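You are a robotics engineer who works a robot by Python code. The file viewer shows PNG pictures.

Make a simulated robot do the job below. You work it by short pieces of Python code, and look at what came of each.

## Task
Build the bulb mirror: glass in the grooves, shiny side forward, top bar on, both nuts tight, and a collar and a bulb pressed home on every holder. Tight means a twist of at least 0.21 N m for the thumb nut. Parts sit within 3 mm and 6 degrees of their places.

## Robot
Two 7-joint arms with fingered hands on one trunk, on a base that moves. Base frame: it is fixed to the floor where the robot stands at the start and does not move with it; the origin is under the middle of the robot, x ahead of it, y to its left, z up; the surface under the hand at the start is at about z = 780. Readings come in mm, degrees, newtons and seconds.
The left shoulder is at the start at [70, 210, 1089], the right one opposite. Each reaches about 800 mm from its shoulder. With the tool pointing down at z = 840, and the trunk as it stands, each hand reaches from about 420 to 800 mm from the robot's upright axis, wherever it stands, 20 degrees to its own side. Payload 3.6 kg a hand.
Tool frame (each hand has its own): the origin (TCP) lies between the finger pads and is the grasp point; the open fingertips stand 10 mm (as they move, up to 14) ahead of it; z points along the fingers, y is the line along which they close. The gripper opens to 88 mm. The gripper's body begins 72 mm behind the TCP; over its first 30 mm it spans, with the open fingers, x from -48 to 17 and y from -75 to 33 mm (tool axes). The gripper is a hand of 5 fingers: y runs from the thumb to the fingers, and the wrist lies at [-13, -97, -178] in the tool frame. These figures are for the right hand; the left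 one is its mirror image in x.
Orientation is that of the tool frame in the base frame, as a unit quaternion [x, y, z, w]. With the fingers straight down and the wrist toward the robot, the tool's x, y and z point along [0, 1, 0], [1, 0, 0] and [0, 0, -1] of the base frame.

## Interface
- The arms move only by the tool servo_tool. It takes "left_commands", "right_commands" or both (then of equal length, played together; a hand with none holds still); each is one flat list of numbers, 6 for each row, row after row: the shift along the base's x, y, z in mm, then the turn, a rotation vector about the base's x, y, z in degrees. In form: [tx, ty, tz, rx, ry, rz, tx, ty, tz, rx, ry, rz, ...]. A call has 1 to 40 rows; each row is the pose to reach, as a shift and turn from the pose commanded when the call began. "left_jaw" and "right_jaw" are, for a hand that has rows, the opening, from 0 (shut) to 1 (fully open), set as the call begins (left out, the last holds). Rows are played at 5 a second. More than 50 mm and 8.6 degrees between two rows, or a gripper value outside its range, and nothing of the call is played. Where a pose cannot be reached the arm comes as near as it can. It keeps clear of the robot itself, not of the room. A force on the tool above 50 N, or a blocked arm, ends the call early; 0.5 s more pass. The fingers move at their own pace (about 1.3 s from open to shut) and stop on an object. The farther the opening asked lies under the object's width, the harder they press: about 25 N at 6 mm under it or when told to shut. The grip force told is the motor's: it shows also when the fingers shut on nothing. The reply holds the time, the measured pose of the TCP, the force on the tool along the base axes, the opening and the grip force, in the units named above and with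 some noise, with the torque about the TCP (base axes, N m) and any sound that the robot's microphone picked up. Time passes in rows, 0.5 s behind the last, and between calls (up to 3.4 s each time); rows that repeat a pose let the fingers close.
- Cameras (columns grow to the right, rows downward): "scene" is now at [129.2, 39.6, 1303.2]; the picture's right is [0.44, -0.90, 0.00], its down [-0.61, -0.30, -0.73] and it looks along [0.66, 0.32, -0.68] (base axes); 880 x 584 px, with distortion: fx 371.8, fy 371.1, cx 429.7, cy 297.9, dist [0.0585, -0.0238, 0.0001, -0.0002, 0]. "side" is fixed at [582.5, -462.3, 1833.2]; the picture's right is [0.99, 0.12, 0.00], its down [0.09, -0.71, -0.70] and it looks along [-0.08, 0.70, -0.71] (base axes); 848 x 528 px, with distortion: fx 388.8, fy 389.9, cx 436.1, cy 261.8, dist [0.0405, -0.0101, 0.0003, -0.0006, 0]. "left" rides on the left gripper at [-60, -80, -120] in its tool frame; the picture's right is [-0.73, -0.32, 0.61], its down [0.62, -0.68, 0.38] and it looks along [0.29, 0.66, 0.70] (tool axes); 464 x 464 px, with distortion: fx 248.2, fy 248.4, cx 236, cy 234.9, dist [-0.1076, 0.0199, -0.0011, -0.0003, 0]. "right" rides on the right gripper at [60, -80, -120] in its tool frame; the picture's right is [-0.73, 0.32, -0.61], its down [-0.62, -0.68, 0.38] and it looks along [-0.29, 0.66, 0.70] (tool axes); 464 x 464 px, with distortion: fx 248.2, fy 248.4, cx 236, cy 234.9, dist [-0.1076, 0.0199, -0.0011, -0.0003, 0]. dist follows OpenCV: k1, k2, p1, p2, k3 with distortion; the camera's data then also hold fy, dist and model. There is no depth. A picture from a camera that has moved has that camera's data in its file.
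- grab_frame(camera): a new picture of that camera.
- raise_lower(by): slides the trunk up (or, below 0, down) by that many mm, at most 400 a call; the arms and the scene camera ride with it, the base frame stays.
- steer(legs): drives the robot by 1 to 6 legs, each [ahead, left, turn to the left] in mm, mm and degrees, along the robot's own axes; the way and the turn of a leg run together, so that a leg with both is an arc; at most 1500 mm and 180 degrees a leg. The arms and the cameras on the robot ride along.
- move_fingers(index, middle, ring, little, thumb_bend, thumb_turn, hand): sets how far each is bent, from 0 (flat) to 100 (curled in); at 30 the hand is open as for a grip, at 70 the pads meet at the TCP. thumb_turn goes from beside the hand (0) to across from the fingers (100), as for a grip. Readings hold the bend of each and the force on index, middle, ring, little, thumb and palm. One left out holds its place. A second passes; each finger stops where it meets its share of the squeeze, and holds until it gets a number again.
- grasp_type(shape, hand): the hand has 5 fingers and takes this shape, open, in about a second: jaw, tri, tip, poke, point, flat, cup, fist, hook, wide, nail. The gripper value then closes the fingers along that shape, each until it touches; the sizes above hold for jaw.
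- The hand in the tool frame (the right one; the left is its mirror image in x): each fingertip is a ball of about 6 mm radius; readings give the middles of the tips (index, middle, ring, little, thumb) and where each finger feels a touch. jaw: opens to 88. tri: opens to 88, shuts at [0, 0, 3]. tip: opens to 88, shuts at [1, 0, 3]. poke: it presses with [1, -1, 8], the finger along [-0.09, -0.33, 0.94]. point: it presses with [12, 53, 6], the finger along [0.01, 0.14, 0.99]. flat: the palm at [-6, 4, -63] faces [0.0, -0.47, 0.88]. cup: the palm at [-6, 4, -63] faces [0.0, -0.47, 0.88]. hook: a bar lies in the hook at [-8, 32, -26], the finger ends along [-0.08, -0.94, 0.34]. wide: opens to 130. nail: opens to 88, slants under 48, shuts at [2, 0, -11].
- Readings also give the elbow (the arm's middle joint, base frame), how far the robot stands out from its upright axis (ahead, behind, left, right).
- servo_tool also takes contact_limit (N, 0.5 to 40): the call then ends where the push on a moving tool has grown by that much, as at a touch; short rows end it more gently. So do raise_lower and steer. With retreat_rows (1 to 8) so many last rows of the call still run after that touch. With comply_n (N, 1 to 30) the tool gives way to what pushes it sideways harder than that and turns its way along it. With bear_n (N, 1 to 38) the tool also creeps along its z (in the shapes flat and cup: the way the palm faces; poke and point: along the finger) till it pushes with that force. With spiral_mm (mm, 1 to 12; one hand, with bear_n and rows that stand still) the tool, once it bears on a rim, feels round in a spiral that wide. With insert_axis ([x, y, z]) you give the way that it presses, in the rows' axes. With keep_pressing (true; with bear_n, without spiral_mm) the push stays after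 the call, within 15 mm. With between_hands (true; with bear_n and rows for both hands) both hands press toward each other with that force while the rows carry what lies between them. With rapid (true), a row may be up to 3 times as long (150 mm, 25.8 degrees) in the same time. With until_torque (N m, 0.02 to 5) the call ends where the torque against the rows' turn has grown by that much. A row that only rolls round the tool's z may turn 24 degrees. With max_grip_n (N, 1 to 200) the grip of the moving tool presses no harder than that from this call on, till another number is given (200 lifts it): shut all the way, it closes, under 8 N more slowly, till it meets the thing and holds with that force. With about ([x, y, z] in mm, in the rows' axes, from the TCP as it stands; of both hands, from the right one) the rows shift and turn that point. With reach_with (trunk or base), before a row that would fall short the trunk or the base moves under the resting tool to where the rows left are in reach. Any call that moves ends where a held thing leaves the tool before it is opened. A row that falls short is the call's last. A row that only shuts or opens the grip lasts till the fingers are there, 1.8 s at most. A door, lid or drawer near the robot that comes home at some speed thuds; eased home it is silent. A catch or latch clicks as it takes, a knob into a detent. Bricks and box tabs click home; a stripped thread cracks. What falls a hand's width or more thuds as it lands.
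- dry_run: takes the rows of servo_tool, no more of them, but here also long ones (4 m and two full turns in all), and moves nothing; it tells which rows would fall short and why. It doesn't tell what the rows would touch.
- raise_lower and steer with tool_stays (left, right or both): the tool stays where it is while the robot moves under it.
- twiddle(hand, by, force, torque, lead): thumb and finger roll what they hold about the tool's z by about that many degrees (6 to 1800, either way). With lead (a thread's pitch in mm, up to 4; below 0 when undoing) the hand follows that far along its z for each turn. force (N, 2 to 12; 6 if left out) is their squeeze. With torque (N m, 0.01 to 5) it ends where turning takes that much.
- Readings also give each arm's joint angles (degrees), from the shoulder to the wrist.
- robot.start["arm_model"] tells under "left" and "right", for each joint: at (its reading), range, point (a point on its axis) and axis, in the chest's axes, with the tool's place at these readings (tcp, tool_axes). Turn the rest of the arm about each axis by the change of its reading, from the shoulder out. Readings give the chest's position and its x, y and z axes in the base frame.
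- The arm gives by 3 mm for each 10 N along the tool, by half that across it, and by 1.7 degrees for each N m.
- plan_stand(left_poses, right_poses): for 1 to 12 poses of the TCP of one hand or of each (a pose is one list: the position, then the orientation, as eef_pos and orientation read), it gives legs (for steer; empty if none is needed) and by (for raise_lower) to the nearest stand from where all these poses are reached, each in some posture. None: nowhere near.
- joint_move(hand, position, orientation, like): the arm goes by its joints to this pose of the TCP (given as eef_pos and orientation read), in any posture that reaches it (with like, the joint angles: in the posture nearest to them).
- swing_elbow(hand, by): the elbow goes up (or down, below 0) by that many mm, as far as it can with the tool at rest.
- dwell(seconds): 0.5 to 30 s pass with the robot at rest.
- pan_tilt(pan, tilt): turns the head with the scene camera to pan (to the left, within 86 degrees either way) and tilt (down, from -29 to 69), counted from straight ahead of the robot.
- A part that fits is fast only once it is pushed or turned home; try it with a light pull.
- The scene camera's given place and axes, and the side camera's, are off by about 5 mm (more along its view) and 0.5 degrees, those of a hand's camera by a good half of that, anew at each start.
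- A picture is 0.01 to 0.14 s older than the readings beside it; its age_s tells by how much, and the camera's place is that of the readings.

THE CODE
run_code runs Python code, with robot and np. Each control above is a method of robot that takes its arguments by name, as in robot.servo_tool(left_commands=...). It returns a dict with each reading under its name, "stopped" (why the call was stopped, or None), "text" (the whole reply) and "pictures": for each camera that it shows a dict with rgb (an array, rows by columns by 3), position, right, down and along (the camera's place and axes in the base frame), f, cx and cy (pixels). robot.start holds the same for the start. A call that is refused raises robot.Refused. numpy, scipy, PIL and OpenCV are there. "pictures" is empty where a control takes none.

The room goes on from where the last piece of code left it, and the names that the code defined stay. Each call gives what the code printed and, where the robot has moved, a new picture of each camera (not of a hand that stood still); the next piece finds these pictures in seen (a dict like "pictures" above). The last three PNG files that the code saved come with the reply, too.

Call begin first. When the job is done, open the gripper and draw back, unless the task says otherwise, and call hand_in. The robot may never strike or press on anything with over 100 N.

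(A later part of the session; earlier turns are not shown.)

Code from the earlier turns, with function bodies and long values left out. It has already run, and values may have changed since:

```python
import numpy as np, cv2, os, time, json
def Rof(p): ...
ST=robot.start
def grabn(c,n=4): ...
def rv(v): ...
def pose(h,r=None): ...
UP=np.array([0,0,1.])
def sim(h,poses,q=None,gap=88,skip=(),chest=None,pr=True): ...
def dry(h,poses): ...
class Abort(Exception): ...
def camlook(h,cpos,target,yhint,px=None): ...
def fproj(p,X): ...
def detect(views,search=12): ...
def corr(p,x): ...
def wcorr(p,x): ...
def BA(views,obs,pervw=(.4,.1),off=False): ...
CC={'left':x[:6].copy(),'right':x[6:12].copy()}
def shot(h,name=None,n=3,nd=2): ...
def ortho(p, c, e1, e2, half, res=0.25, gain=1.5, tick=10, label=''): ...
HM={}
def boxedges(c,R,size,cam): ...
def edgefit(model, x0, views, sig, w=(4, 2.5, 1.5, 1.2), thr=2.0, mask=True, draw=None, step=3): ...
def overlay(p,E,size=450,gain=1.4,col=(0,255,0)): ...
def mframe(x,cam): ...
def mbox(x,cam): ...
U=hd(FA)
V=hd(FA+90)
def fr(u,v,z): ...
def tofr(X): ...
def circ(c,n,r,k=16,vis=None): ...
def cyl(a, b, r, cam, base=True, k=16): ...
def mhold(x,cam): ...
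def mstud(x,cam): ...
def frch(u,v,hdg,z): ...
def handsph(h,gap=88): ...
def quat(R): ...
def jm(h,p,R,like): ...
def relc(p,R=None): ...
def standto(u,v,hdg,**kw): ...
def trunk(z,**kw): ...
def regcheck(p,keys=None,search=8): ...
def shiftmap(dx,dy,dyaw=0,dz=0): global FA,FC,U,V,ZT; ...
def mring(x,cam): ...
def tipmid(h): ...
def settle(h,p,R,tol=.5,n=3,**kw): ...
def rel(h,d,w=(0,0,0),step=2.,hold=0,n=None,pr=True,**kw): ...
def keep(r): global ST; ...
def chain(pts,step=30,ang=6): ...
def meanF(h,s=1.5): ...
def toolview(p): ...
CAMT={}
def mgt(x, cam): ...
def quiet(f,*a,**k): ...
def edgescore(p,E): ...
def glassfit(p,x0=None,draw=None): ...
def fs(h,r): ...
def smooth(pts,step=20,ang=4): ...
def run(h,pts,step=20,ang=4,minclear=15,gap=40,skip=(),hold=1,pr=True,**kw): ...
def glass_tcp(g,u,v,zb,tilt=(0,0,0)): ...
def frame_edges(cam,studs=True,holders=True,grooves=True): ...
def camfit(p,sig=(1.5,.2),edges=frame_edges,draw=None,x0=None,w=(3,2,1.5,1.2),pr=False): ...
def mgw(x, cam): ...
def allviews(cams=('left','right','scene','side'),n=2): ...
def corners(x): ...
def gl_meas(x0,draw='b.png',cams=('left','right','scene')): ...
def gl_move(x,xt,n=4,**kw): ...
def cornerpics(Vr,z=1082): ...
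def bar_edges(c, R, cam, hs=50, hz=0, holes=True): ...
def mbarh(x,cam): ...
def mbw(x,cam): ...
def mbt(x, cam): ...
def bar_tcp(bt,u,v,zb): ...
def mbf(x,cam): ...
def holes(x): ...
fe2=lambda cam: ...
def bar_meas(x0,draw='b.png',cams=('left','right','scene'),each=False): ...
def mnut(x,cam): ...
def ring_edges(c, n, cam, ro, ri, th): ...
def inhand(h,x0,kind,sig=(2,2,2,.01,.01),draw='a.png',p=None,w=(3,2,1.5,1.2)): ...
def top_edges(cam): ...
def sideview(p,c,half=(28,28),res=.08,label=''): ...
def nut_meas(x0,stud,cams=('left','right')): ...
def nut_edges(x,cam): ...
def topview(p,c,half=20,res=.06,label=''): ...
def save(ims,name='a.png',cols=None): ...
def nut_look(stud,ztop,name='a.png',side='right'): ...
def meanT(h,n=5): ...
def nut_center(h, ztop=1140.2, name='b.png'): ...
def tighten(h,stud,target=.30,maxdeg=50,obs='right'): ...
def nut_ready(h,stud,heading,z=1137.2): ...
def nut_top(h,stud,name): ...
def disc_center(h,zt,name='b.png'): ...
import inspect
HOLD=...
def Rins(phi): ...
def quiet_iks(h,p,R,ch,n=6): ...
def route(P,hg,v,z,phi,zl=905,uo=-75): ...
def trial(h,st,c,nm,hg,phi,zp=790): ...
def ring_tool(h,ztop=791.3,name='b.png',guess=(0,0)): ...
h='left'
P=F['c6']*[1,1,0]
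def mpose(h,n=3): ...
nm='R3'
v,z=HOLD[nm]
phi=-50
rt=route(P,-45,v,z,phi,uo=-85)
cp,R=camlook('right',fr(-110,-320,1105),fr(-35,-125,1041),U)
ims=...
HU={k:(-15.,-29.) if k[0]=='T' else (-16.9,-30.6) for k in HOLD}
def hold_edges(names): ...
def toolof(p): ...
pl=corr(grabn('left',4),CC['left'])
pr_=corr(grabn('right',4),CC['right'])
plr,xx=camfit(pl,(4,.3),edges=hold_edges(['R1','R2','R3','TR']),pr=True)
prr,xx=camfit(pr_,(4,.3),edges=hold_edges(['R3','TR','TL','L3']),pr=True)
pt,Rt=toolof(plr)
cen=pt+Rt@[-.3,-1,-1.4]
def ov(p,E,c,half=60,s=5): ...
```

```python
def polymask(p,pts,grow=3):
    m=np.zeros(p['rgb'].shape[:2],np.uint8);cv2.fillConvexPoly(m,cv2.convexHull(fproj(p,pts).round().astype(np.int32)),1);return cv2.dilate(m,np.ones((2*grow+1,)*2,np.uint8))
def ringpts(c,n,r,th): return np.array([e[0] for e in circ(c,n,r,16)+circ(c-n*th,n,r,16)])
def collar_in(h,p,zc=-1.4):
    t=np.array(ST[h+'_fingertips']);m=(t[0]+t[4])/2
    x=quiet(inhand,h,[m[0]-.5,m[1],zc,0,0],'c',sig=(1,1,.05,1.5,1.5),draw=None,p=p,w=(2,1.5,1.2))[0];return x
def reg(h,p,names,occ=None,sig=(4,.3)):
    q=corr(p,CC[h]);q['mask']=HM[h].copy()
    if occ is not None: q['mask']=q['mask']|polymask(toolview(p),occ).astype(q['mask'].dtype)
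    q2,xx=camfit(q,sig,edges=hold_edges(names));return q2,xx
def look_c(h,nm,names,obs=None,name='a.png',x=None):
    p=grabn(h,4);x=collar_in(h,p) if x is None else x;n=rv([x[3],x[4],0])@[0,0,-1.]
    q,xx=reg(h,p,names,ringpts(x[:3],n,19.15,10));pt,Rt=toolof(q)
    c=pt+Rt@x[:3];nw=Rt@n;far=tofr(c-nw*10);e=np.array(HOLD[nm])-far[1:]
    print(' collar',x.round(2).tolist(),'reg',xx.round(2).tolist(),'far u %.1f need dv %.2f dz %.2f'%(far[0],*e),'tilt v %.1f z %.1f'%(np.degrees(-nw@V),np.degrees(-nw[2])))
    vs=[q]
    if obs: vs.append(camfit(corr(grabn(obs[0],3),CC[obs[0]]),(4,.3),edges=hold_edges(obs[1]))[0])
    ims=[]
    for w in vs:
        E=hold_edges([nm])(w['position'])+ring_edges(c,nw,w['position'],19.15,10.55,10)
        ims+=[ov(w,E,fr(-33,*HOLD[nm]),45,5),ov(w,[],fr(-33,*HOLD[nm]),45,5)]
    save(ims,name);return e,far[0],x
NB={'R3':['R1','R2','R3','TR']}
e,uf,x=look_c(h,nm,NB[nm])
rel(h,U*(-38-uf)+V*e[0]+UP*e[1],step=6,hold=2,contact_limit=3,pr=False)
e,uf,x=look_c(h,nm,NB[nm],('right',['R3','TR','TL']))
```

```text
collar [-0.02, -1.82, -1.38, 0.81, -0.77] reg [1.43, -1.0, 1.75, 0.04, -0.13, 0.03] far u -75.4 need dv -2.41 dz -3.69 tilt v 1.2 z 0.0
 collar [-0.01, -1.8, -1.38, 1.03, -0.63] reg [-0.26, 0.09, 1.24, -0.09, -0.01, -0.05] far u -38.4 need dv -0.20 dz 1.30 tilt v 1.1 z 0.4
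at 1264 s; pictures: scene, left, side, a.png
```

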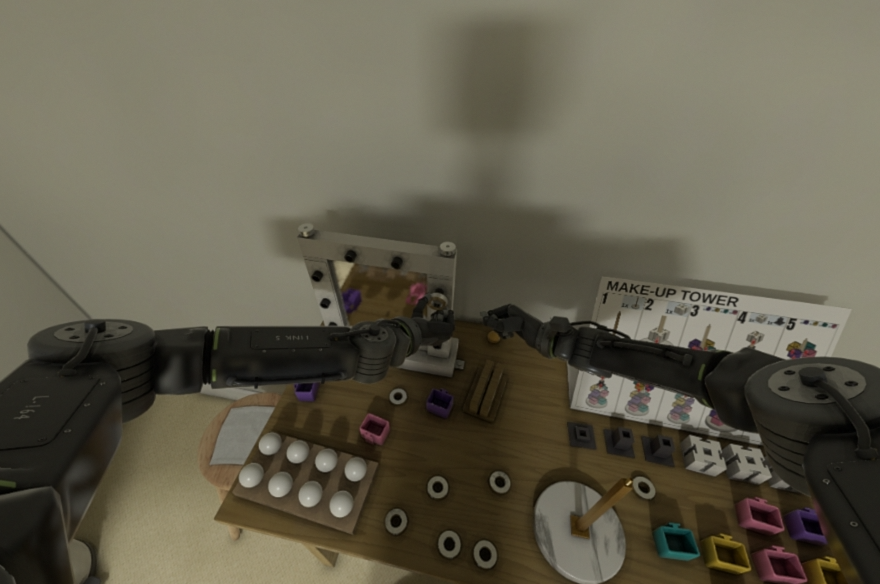

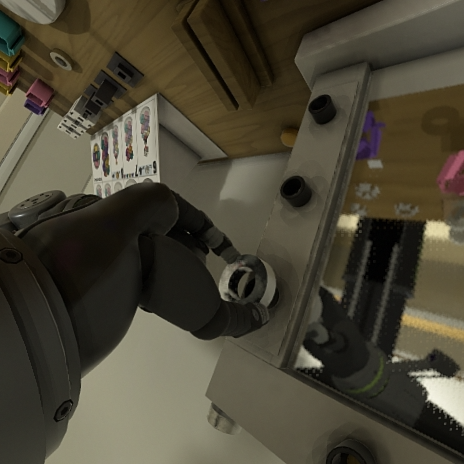

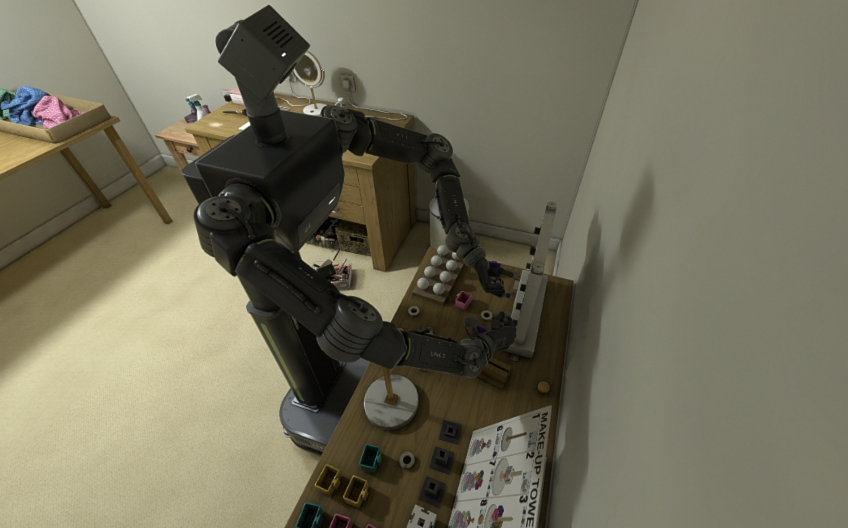

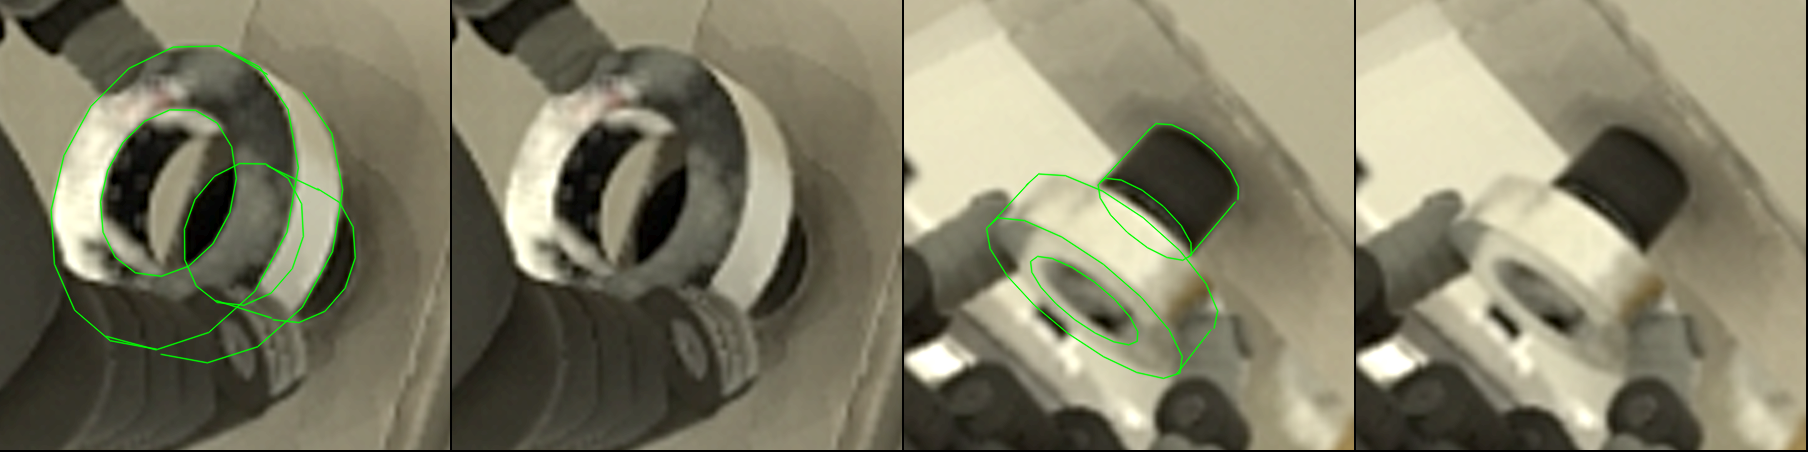

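```python
rel(h,U*3+V*e[0]+UP*e[1],n=2,hold=2,contact_limit=3,pr=False)
e,uf,x=look_c(h,nm,NB[nm],('right',['R3','TR','TL']),'b.png')
if np.linalg.norm(e)>.35:
    rel(h,V*e[0]+UP*e[1],n=1,hold=2,pr=False);e,uf,x=look_c(h,nm,NB[nm],('right',['R3','TR','TL']),'b.png')
def fF(h,s=1.): f=meanF(h,s);return np.array([f@U,f@V,f[2]]).round(1)
print(fF(h))
r=rel(h,U*(-16.9-uf+1),step=.7,contact_limit=2);print(fF(h));fs(h,ST)
e,uf,x=look_c(h,nm,NB[nm],('right',['R3','TR','TL']))
```

```text
collar [-0.05, -1.77, -1.37, 1.27, -0.5] reg [-0.36, -0.52, 0.75, -0.14, 0.13, 0.17] far u -35.7 need dv -0.21 dz -0.33 tilt v 1.4 z 0.6
 collar [-0.24, -1.76, -1.37, 1.55, -0.42] reg [-0.67, -0.58, 0.07, -0.2, -0.11, 0.17] far u -35.9 need dv -0.02 dz -0.11 tilt v 1.6 z 1.0
[-0.   0.2  0. ]
t=1270 stop=stopped in row 16 (left hand): the force on the tool changed by as much as was asked; the commanded pose now lies on the row's line, as far along as the tool got
 L p=[ 720.1  250.5 1038.1] y=[-0.157, -0.752, -0.64] z=[0.979, -0.206, 0.002] F=[-0.6, 1.9, 0.7] T=[-0.02, 0.0, 0.01] gap=30.7 gf=9.2 ff=[8.4, 0.1, 0.1, 0.0, 9.0, 0.0]
    q=[60, 41, -93, 95, -15, -27, -34] elb=[443, 600, 1221]
[-0.1  0.4  0.2]
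1271.2 tips [[-0.2, 20.4, 3.2], [8.3, -1.6, -48.8], [-0.6, -23.2, 2.7]] ff [8.6, 0.1, 0.1, 0.0, 8.9, 0.0] gf 9.1 [57.0, 100.0, 100.0, 100.0, 55.0, 100.0] tip
 collar [0.7, -0.63, 0.3, 0.18, -0.8] reg [-0.84, -1.98, 0.7, -0.22, -0.03, 0.42] far u -23.8 need dv 1.32 dz 0.26 tilt v 1.0 z -0.3
at 1271 s; pictures: scene, left, side, b.png, a.png
```

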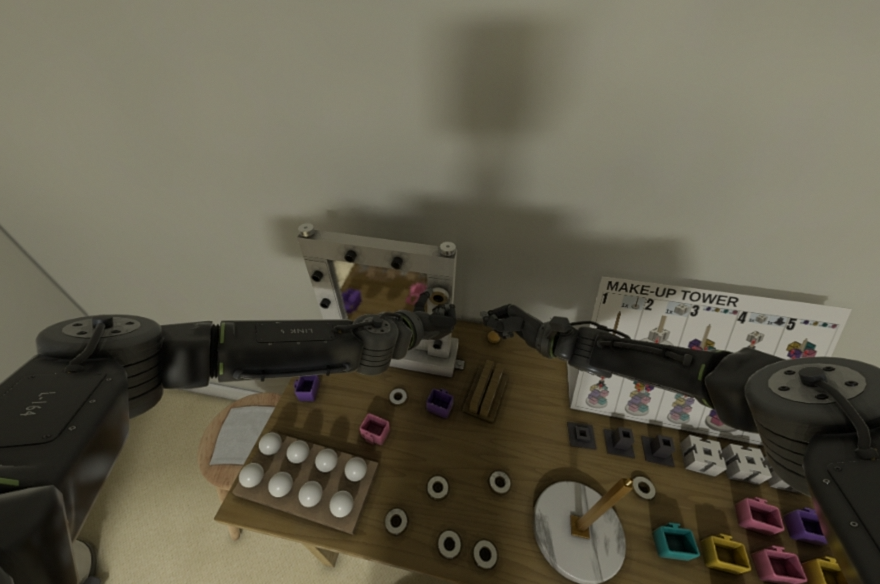

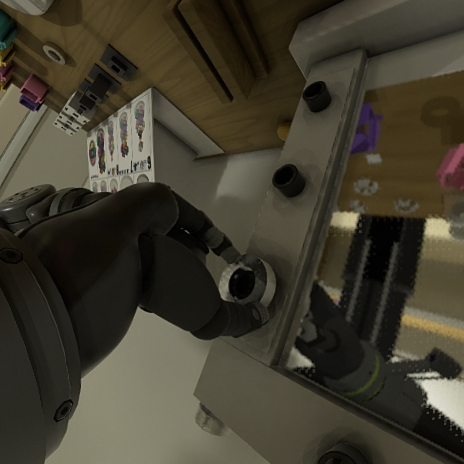

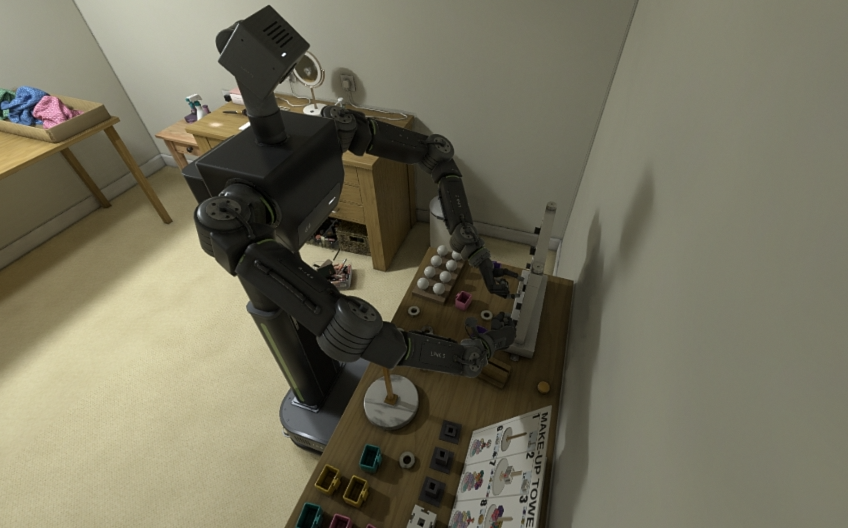

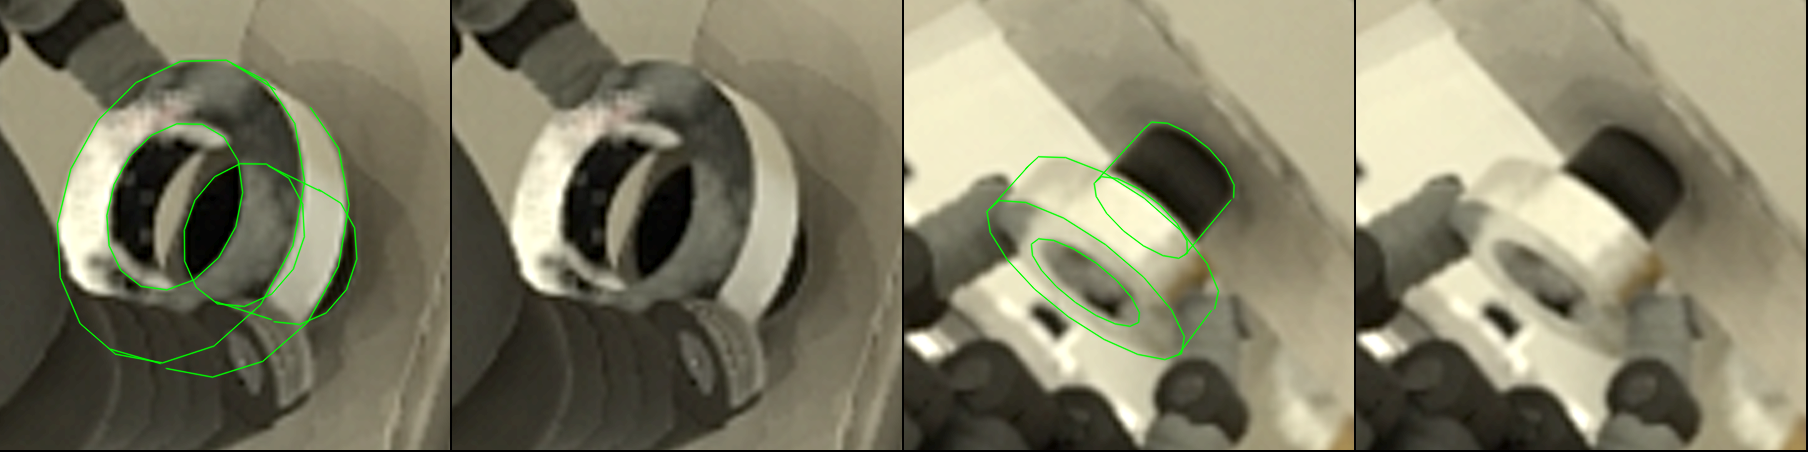

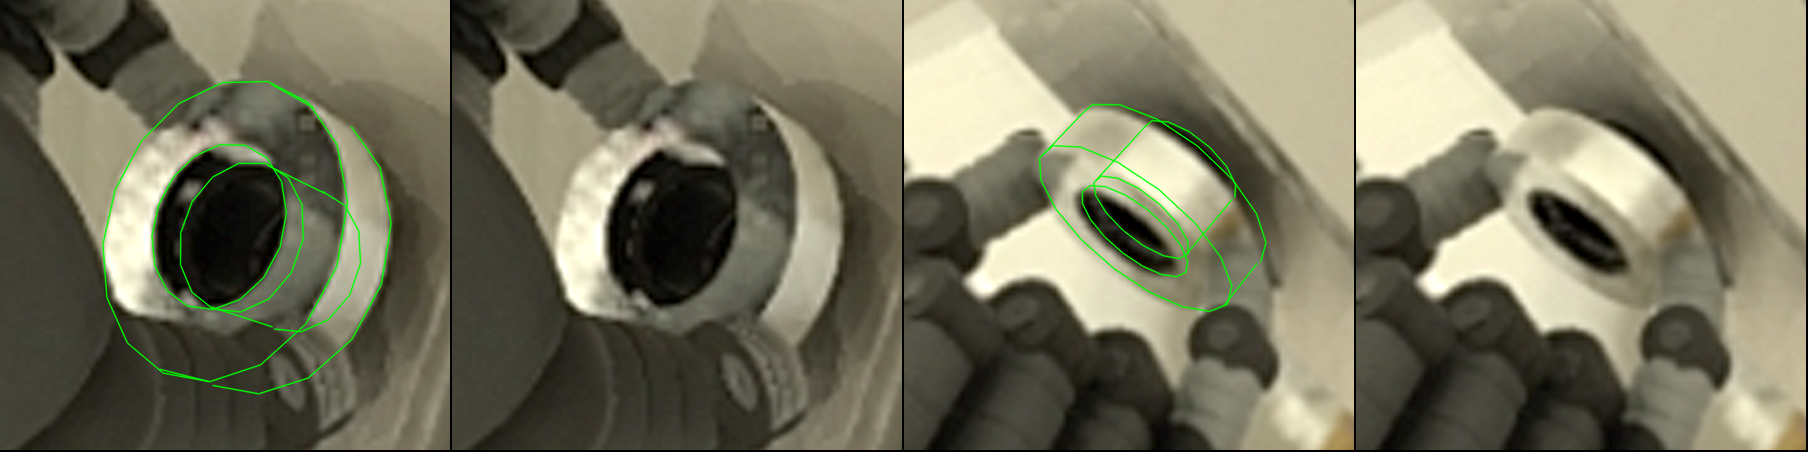

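```python
def ff3(v): v=np.array(v);return np.array([v@U,v@V,v[2]]).round(1)
def steppush(h,n,d=1.,fmax=10,lat=True):
    for i in range(n):
        r=rel(h,U*d,n=1,hold=2,pr=False);f=ff3(r.get(h+'_mean force',r[h+'_contact_force']));t=r[h+'_fingertips']
        print(tofr(pose(h)[0]).round(1),'F',f,'T',r[h+'_ft_torque'],t[0],t[4],r[h+'_finger forces'][0],r[h+'_finger forces'][4],r['stopped'])
        if -f[0]>fmax or np.hypot(f[1],f[2])>8 or r['stopped']: break
rel(h,V*.6,n=1,hold=1,pr=False)
steppush(h,13,1.,9)
e,uf,x=look_c(h,nm,NB[nm],('right',['TR','TL','L3']))
```

```text
[ -34.9 -125.6 1038.2] F [-0.3  0.1  0.1] T [-0.02, 0.0, 0.0] [-0.2, 20.4, 3.2] [-0.6, -23.2, 2.7] 8.7 8.7 None
[ -34.5 -125.2 1039. ] F [ 0.2  0.5 -0.4] T [-0.01, -0.03, 0.0] [-0.2, 20.4, 3.2] [-0.6, -23.2, 2.7] 8.5 8.8 None
[ -32.2 -124.8 1038.5] F [-0.2 -0.1 -0.4] T [-0.01, 0.0, -0.03] [-0.2, 20.4, 3.2] [-0.6, -23.2, 2.7] 8.8 8.7 None
[ -31.6 -125.4 1037.8] F [-0.3  0.2 -0.3] T [0.0, -0.01, 0.02] [-0.2, 20.4, 3.2] [-0.6, -23.2, 2.7] 8.8 8.7 None
[ -31.4 -125.4 1037.8] F [-0.   0.  -0.1] T [-0.02, -0.02, -0.04] [-0.2, 20.4, 3.2] [-0.6, -23.2, 2.7] 8.8 8.7 None
[ -29.  -124.4 1037.7] F [ 0.5 -0.3 -0.1] T [0.0, 0.0, 0.0] [-0.2, 20.4, 3.2] [-0.6, -23.2, 2.7] 8.7 8.6 None
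[ -30.  -125.7 1037.7] F [ 0.1  0.  -0.2] T [-0.02, 0.02, -0.01] [-0.2, 20.4, 3.2] [-0.6, -23.2, 2.7] 8.8 8.7 None
[ -29.9 -125.5 1037.9] F [-0.1 -0.  -0.3] T [-0.04, -0.01, 0.0] [-0.2, 20.4, 3.2] [-0.6, -23.2, 2.7] 8.7 8.8 None
[ -27.9 -124.3 1038.3] F [-0.9 -0.3 -0.4] T [-0.01, -0.02, 0.0] [-0.2, 20.4, 3.2] [-0.6, -23.2, 2.7] 8.9 8.6 None
[ -27.7 -124.3 1038.5] F [-2.3 -0.3 -0.3] T [0.0, 0.0, 0.0] [-0.2, 20.4, 3.2] [-0.6, -23.2, 2.7] 9.6 8.7 None
[ -27.6 -124.4 1038.5] F [-4.7  0.3 -0.3] T [0.04, 0.03, -0.01] [-0.2, 20.4, 3.2] [-0.6, -23.2, 2.7] 11.3 9.1 None
[ -27.4 -124.5 1038.3] F [-6.9  0.4  0.8] T [0.02, 0.06, -0.04] [-0.2, 20.4, 3.2] [-0.6, -23.2, 2.7] 12.7 10.8 None
[ -27.4 -124.5 1038.3] F [-9.5  0.2  0.6] T [0.04, 0.0, -0.02] [-0.2, 20.4, 3.2] [-0.6, -23.2, 2.7] 13.8 12.0 None
 collar [0.11, -1.4, -1.39, 1.04, -0.6] reg [-0.43, -1.24, -0.68, -0.09, 0.02, 0.16] far u -16.9 need dv -0.38 dz -0.23 tilt v 1.2 z 0.3
at 1281 s; pictures: scene, left, side, a.png
```

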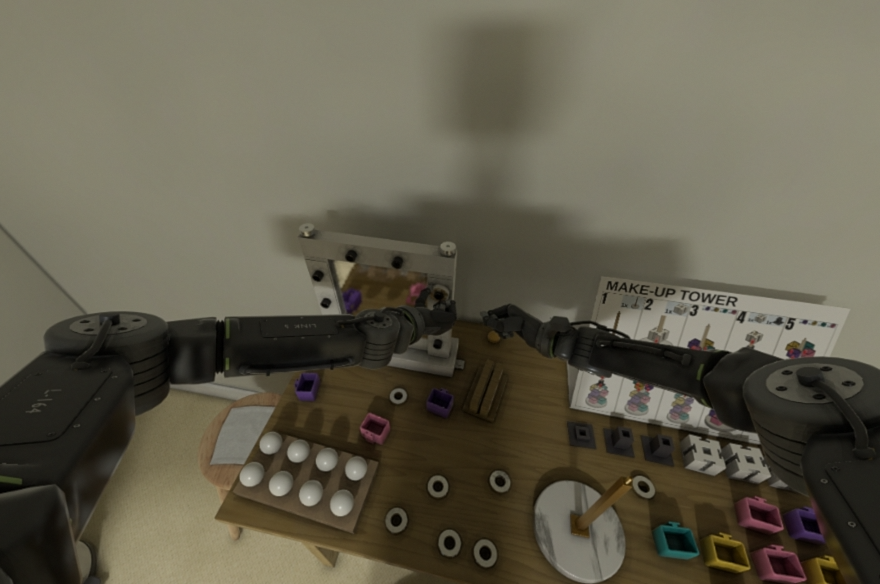

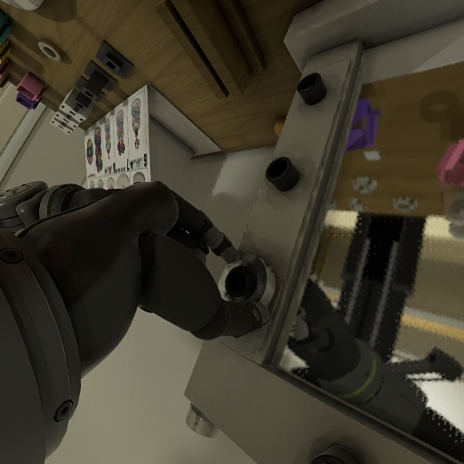

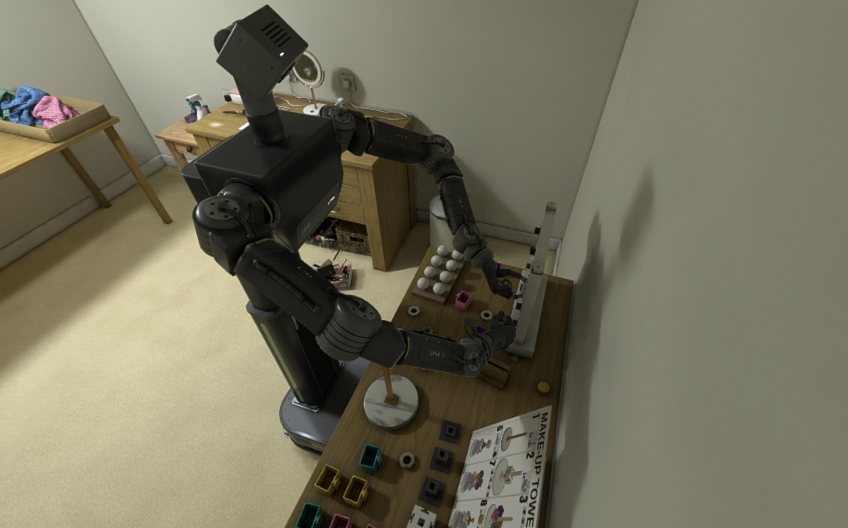

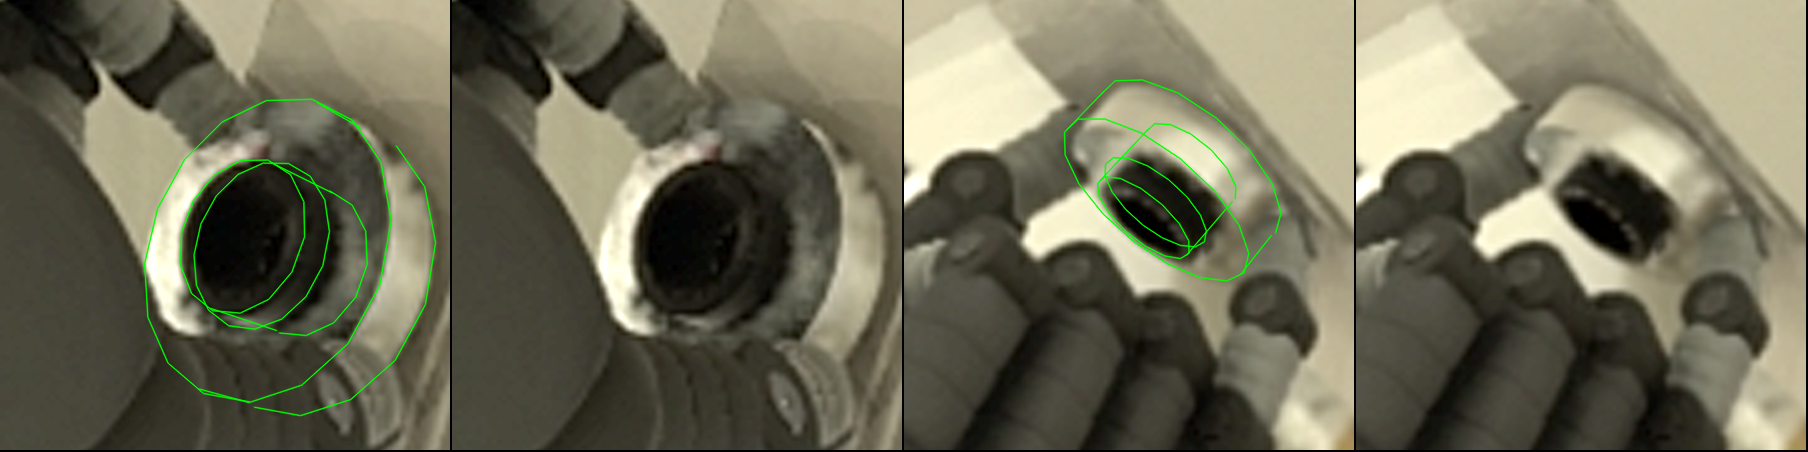

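```python
for i in range(8):
    r=rel(h,-U*1,n=1,hold=2,pr=False);f=ff3(r.get(h+'_mean force'));t=r[h+'_fingertips']
    print(tofr(pose(h)[0]).round(1),'F',f,t[0],t[4],r[h+'_finger forces'][0],r[h+'_finger forces'][4],r['stopped'])
    if f[0]>3: break
e,uf,x=look_c(h,nm,NB[nm],('right',['TR','TL','L3']))
```

```text
[ -27.4 -124.5 1038.3] F [-9.8  0.5 -0. ] [-0.2, 20.4, 3.2] [-0.6, -23.2, 2.7] 13.8 11.9 None
[ -27.4 -124.6 1038.4] F [-8.6  0.9  0.1] [-0.2, 20.4, 3.2] [-0.6, -23.2, 2.7] 12.9 11.0 None
[ -27.5 -124.6 1038.4] F [-6.1  1.3 -0.7] [-0.2, 20.4, 3.2] [-0.6, -23.2, 2.7] 11.9 10.4 None
[ -27.6 -124.4 1038.4] F [-4.3  0.2 -1. ] [-0.2, 20.4, 3.2] [-0.6, -23.2, 2.7] 10.6 9.2 None
[ -27.7 -124.2 1038.6] F [-1.8  0.1 -0.8] [-0.2, 20.4, 3.2] [-0.5, -24.0, 2.3] 9.2 9.0 None
[ -28.2 -124.2 1037.8] F [0.1 0.2 0.1] [-0.2, 20.4, 3.2] [-0.5, -24.0, 2.3] 8.9 8.8 None
[ -30.1 -126.1 1037.7] F [-0.1  0.1 -0.3] [-0.2, 20.4, 3.2] [-0.5, -24.0, 2.3] 9.0 8.7 None
[ -30.  -125.1 1038.2] F [ 0.1 -0.2  0.1] [-0.2, 20.4, 3.2] [-0.5, -24.0, 2.3] 8.9 8.9 None
 collar [0.08, -1.55, -1.38, 1.61, -0.92] reg [-0.39, -2.03, 0.03, -0.18, 0.0, 0.59] far u -20.4 need dv -0.58 dz 0.08 tilt v 2.4 z 0.5
at 1287 s; pictures: scene, left, side, a.png
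```

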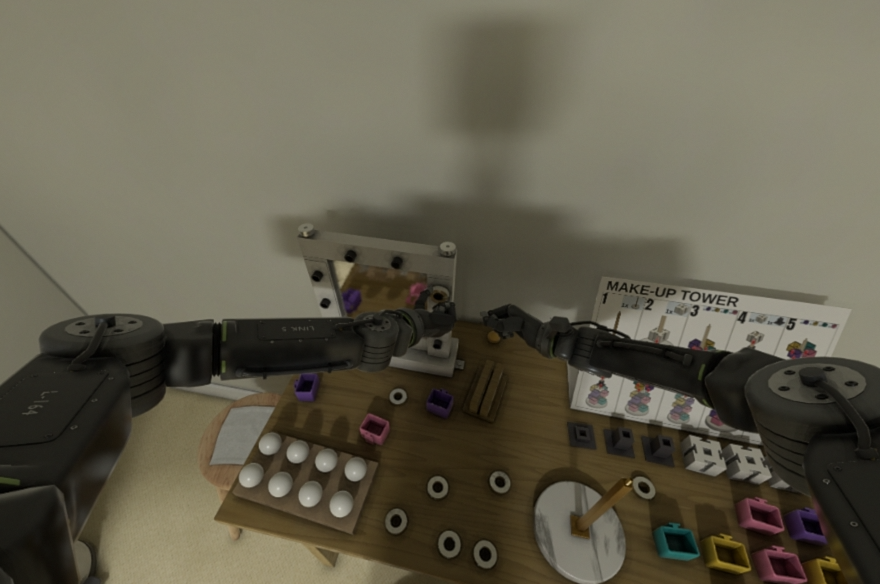

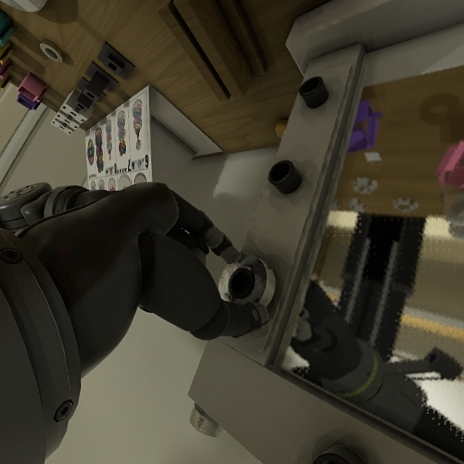

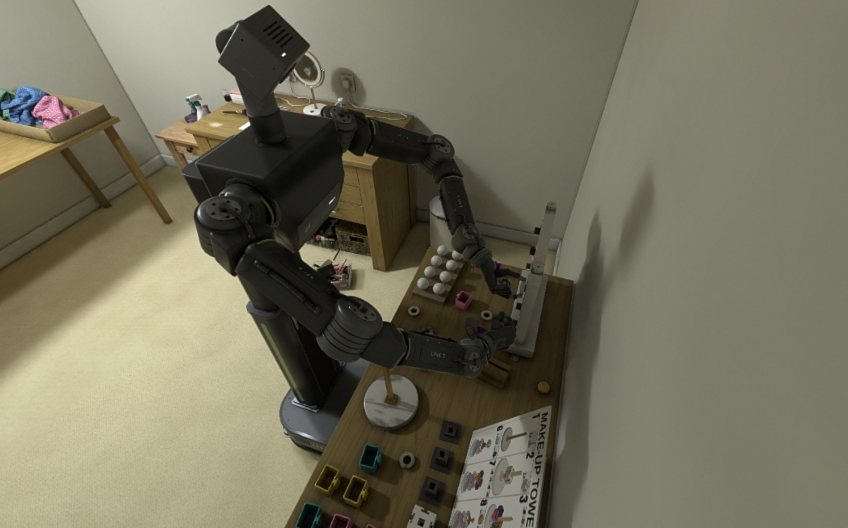

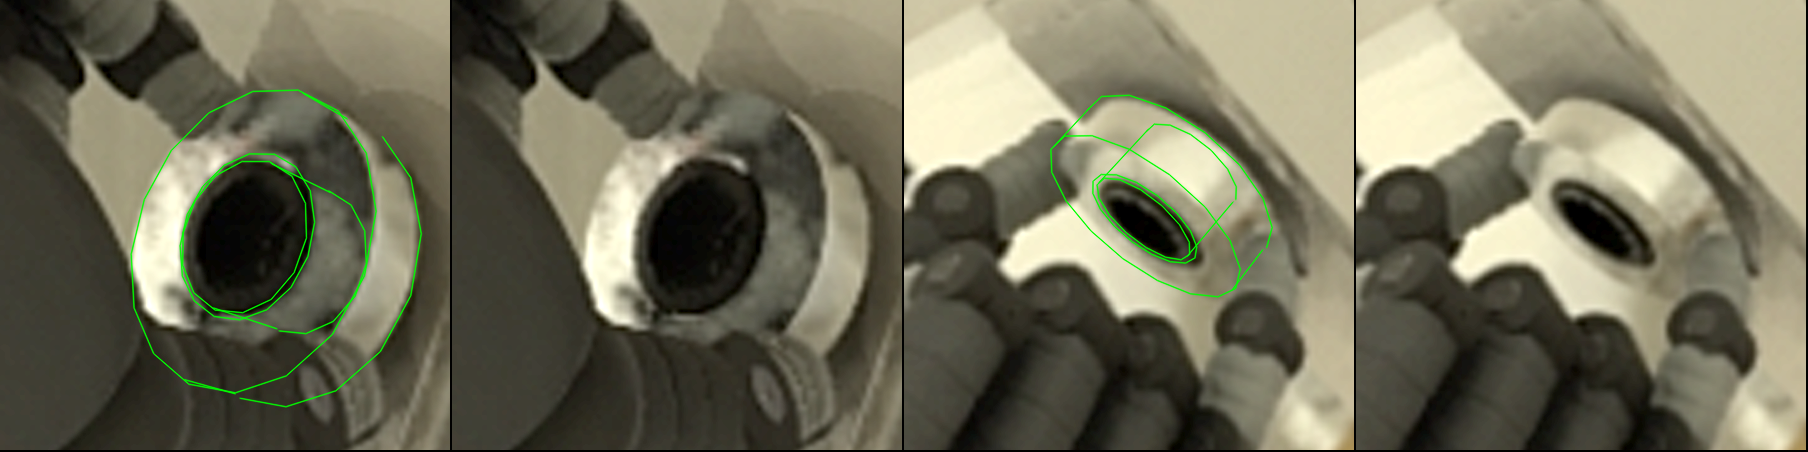

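```python
r=rel(h,U*6,step=.8,contact_limit=2,pr=False);print(tofr(pose(h)[0]),fF(h))
rel(h,-U*1.5,n=1,hold=1,pr=False)
r=rel(h,[0,0,0],n=1,hold=4,left_jaw=.55,pr=False);fs(h,r)
r=rel(h,-U*19,step=4,hold=1,pr=False)
r=rel(h,[0,0,0],n=1,hold=5,left_jaw=.21,pr=False);fs(h,r)
def look_t(h,nm,names,obs=None,name='a.png',uc=None,occr=21):
    p=grabn(h,4);q0=corr(p,CC[h]);pt,Rt=toolof(q0)
    q,xx=reg(h,p,names,(ringpts(fr(HU[nm][0]-10,*HOLD[nm]),-U,occr,10)-pt)@Rt);pt,Rt=toolof(q)
    t=np.array(ST[h+'_fingertips']);m=tofr(pt+Rt@((t[0]+t[4])/2));e=np.array(HOLD[nm])-m[1:]
    print(' reg',xx.round(2).tolist(),'tips u %.1f need dv %.2f dz %.2f'%(m[0],*e))
    vs=[q]
    if obs: vs.append(camfit(corr(grabn(obs[0],3),CC[obs[0]]),(4,.3),edges=hold_edges(obs[1]))[0])
    ims=[]
    for w in vs:
        E=circ(fr(HU[nm][1],*HOLD[nm]),-U,9.6,16)+ring_edges(fr(HU[nm][0]-10,*HOLD[nm]),-U,w['position'],19.15,10.55,10)
        ims+=[ov(w,E,fr(-30,*HOLD[nm]),45,5),ov(w,[],fr(-30,*HOLD[nm]),45,5)]
    save(ims,name);return e,m[0]
e,ut=look_t(h,nm,NB[nm],('right',['TR','TL','L3']))
```

```text
[ -26.8 -125.4 1038. ] [-1.1 -0.1 -0.4]
1292.3 tips [[-0.1, 29.6, 2.6], [7.1, -2.0, -39.8], [0.3, -30.5, 3.5]] ff [0.0, 0.0, 0.0, 0.1, 0.1, 0.0] gf 0.2 [48.0, 93.0, 95.0, 96.0, 48.0, 100.0] tip
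1295.8 tips [[0.2, 15.3, 2.5], [7.0, -2.9, -38.7], [-0.2, -15.9, 1.8]] ff [0.1, 0.0, 0.1, 0.1, 0.0, 0.1] gf 0.0 [61.0, 93.0, 95.0, 96.0, 61.0, 100.0] tip
 reg [0.72, -0.04, 0.51, -0.14, -0.01, 0.03] tips u -43.1 need dv 1.18 dz 0.74
at 1296 s; pictures: scene, left, side, a.png
```

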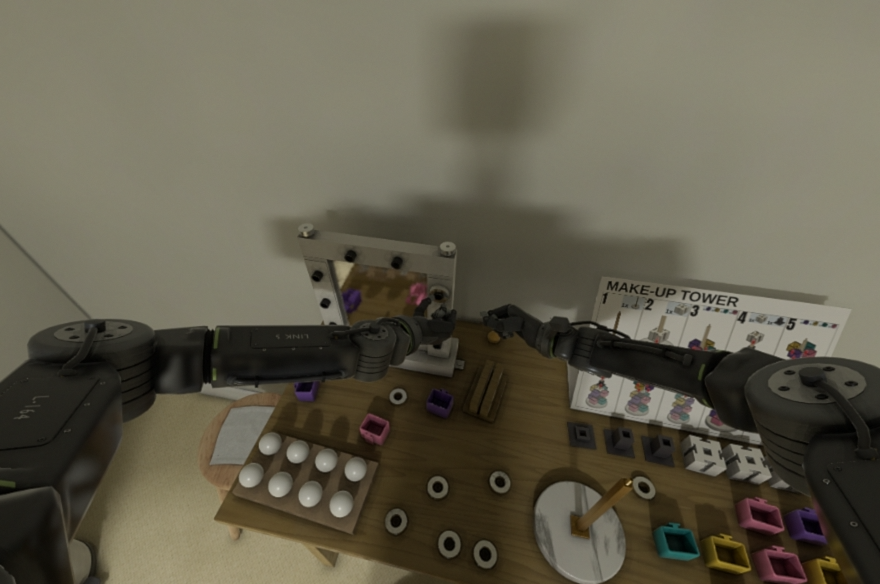

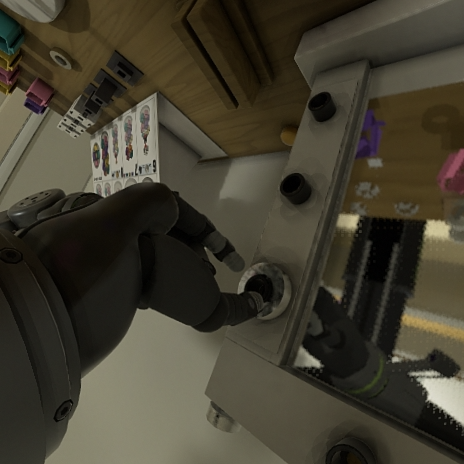

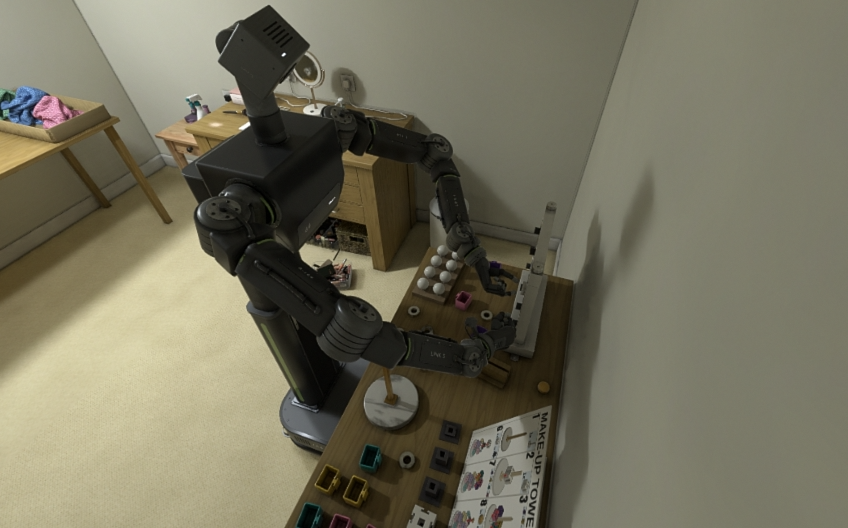

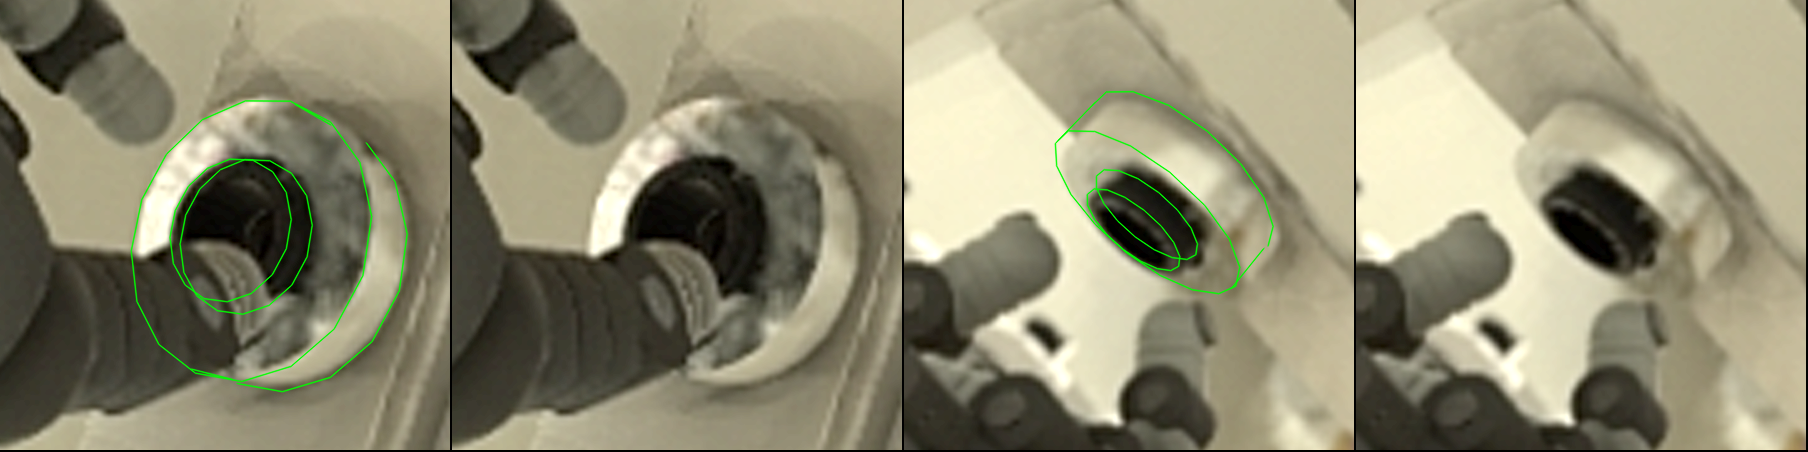

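```python
rel(h,U*5+V*e[0]+UP*(e[1]-.4),n=2,hold=1,contact_limit=2,pr=False)
r=rel(h,U*9,step=.8,contact_limit=2,pr=False);print(tofr(pose(h)[0]),fF(h),r['stopped'] is not None)
steppush(h,14,1.,21)
e,ut=look_t(h,nm,NB[nm],('right',['TR','TL','L3']))
```

```text
[ -37.  -123.6 1037.7] [-1.2  0.3 -0.2] True
[ -37.4 -123.8 1037.5] F [-2.8  0.8  0.5] T [0.0, 0.0, 0.01] [-1.1, 10.8, 1.8] [0.5, -10.6, 0.5] 0.0 3.2 None
[ -36.8 -124.2 1037.6] F [-4.4 -0.1 -0.8] T [-0.06, -0.04, 0.08] [-0.3, 15.2, 4.2] [-0.9, -17.6, 3.0] 0.5 4.0 None
[ -36.7 -124.1 1039.5] F [-6.  -0.2  0. ] T [0.0, 0.02, -0.01] [0.2, 15.6, 3.5] [-0.2, -16.9, 2.0] 3.5 3.1 None
[ -37.8 -124.8 1038.2] F [-8.2  0.7 -0.4] T [-0.02, -0.06, 0.13] [-0.8, 15.2, 4.1] [0.6, -15.8, 3.1] 1.3 8.1 None
[ -36.1 -124.5 1038.3] F [-10.3   0.2  -0.4] T [-0.02, -0.01, 0.07] [0.3, 14.8, 3.2] [-0.6, -15.9, 1.0] 4.0 6.4 None
[ -36.6 -124.5 1038.4] F [-11.9   0.8  -0.1] T [0.01, -0.11, 0.16] [-0.2, 15.8, 4.2] [-0.4, -16.5, 3.4] 2.3 11.4 None
[ -36.3 -124.6 1038.3] F [-15.1   0.6  -0.3] T [-0.04, -0.08, 0.17] [-0.2, 14.6, 3.4] [-0.4, -16.5, 3.4] 3.3 12.3 None
[ -36.1 -124.4 1038.4] F [-16.    0.4  -0.8] T [-0.05, -0.09, 0.18] [-0.2, 14.6, 3.4] [0.1, -16.6, 1.5] 3.6 13.6 None
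[ -36.3 -124.4 1038.4] F [-18.2   0.2  -0. ] T [-0.01, -0.12, 0.28] [0.9, 14.4, 3.8] [0.3, -16.6, 3.8] 1.9 17.9 None
[ -36.2 -124.7 1038.5] F [-20.    1.    0.3] T [-0.06, -0.18, 0.32] [0.3, 15.3, 3.1] [0.3, -16.6, 3.8] 1.6 19.5 None
[ -35.8 -124.7 1038.3] F [-20.9   0.4   0.5] T [-0.01, -0.18, 0.21] [0.3, 15.3, 3.1] [0.1, -15.5, 2.0] 3.6 17.8 None
[ -36.1 -124.7 1038.2] F [-23.    0.5   0.5] T [-0.07, -0.2, 0.36] [0.0, 14.7, 3.8] [0.1, -15.5, 2.0] 2.1 22.3 None
 reg [-0.47, -1.68, -0.07, -0.09, 0.06, 0.36] tips u -31.9 need dv 0.45 dz 0.27
at 1311 s; pictures: scene, right, left, side, a.png
```

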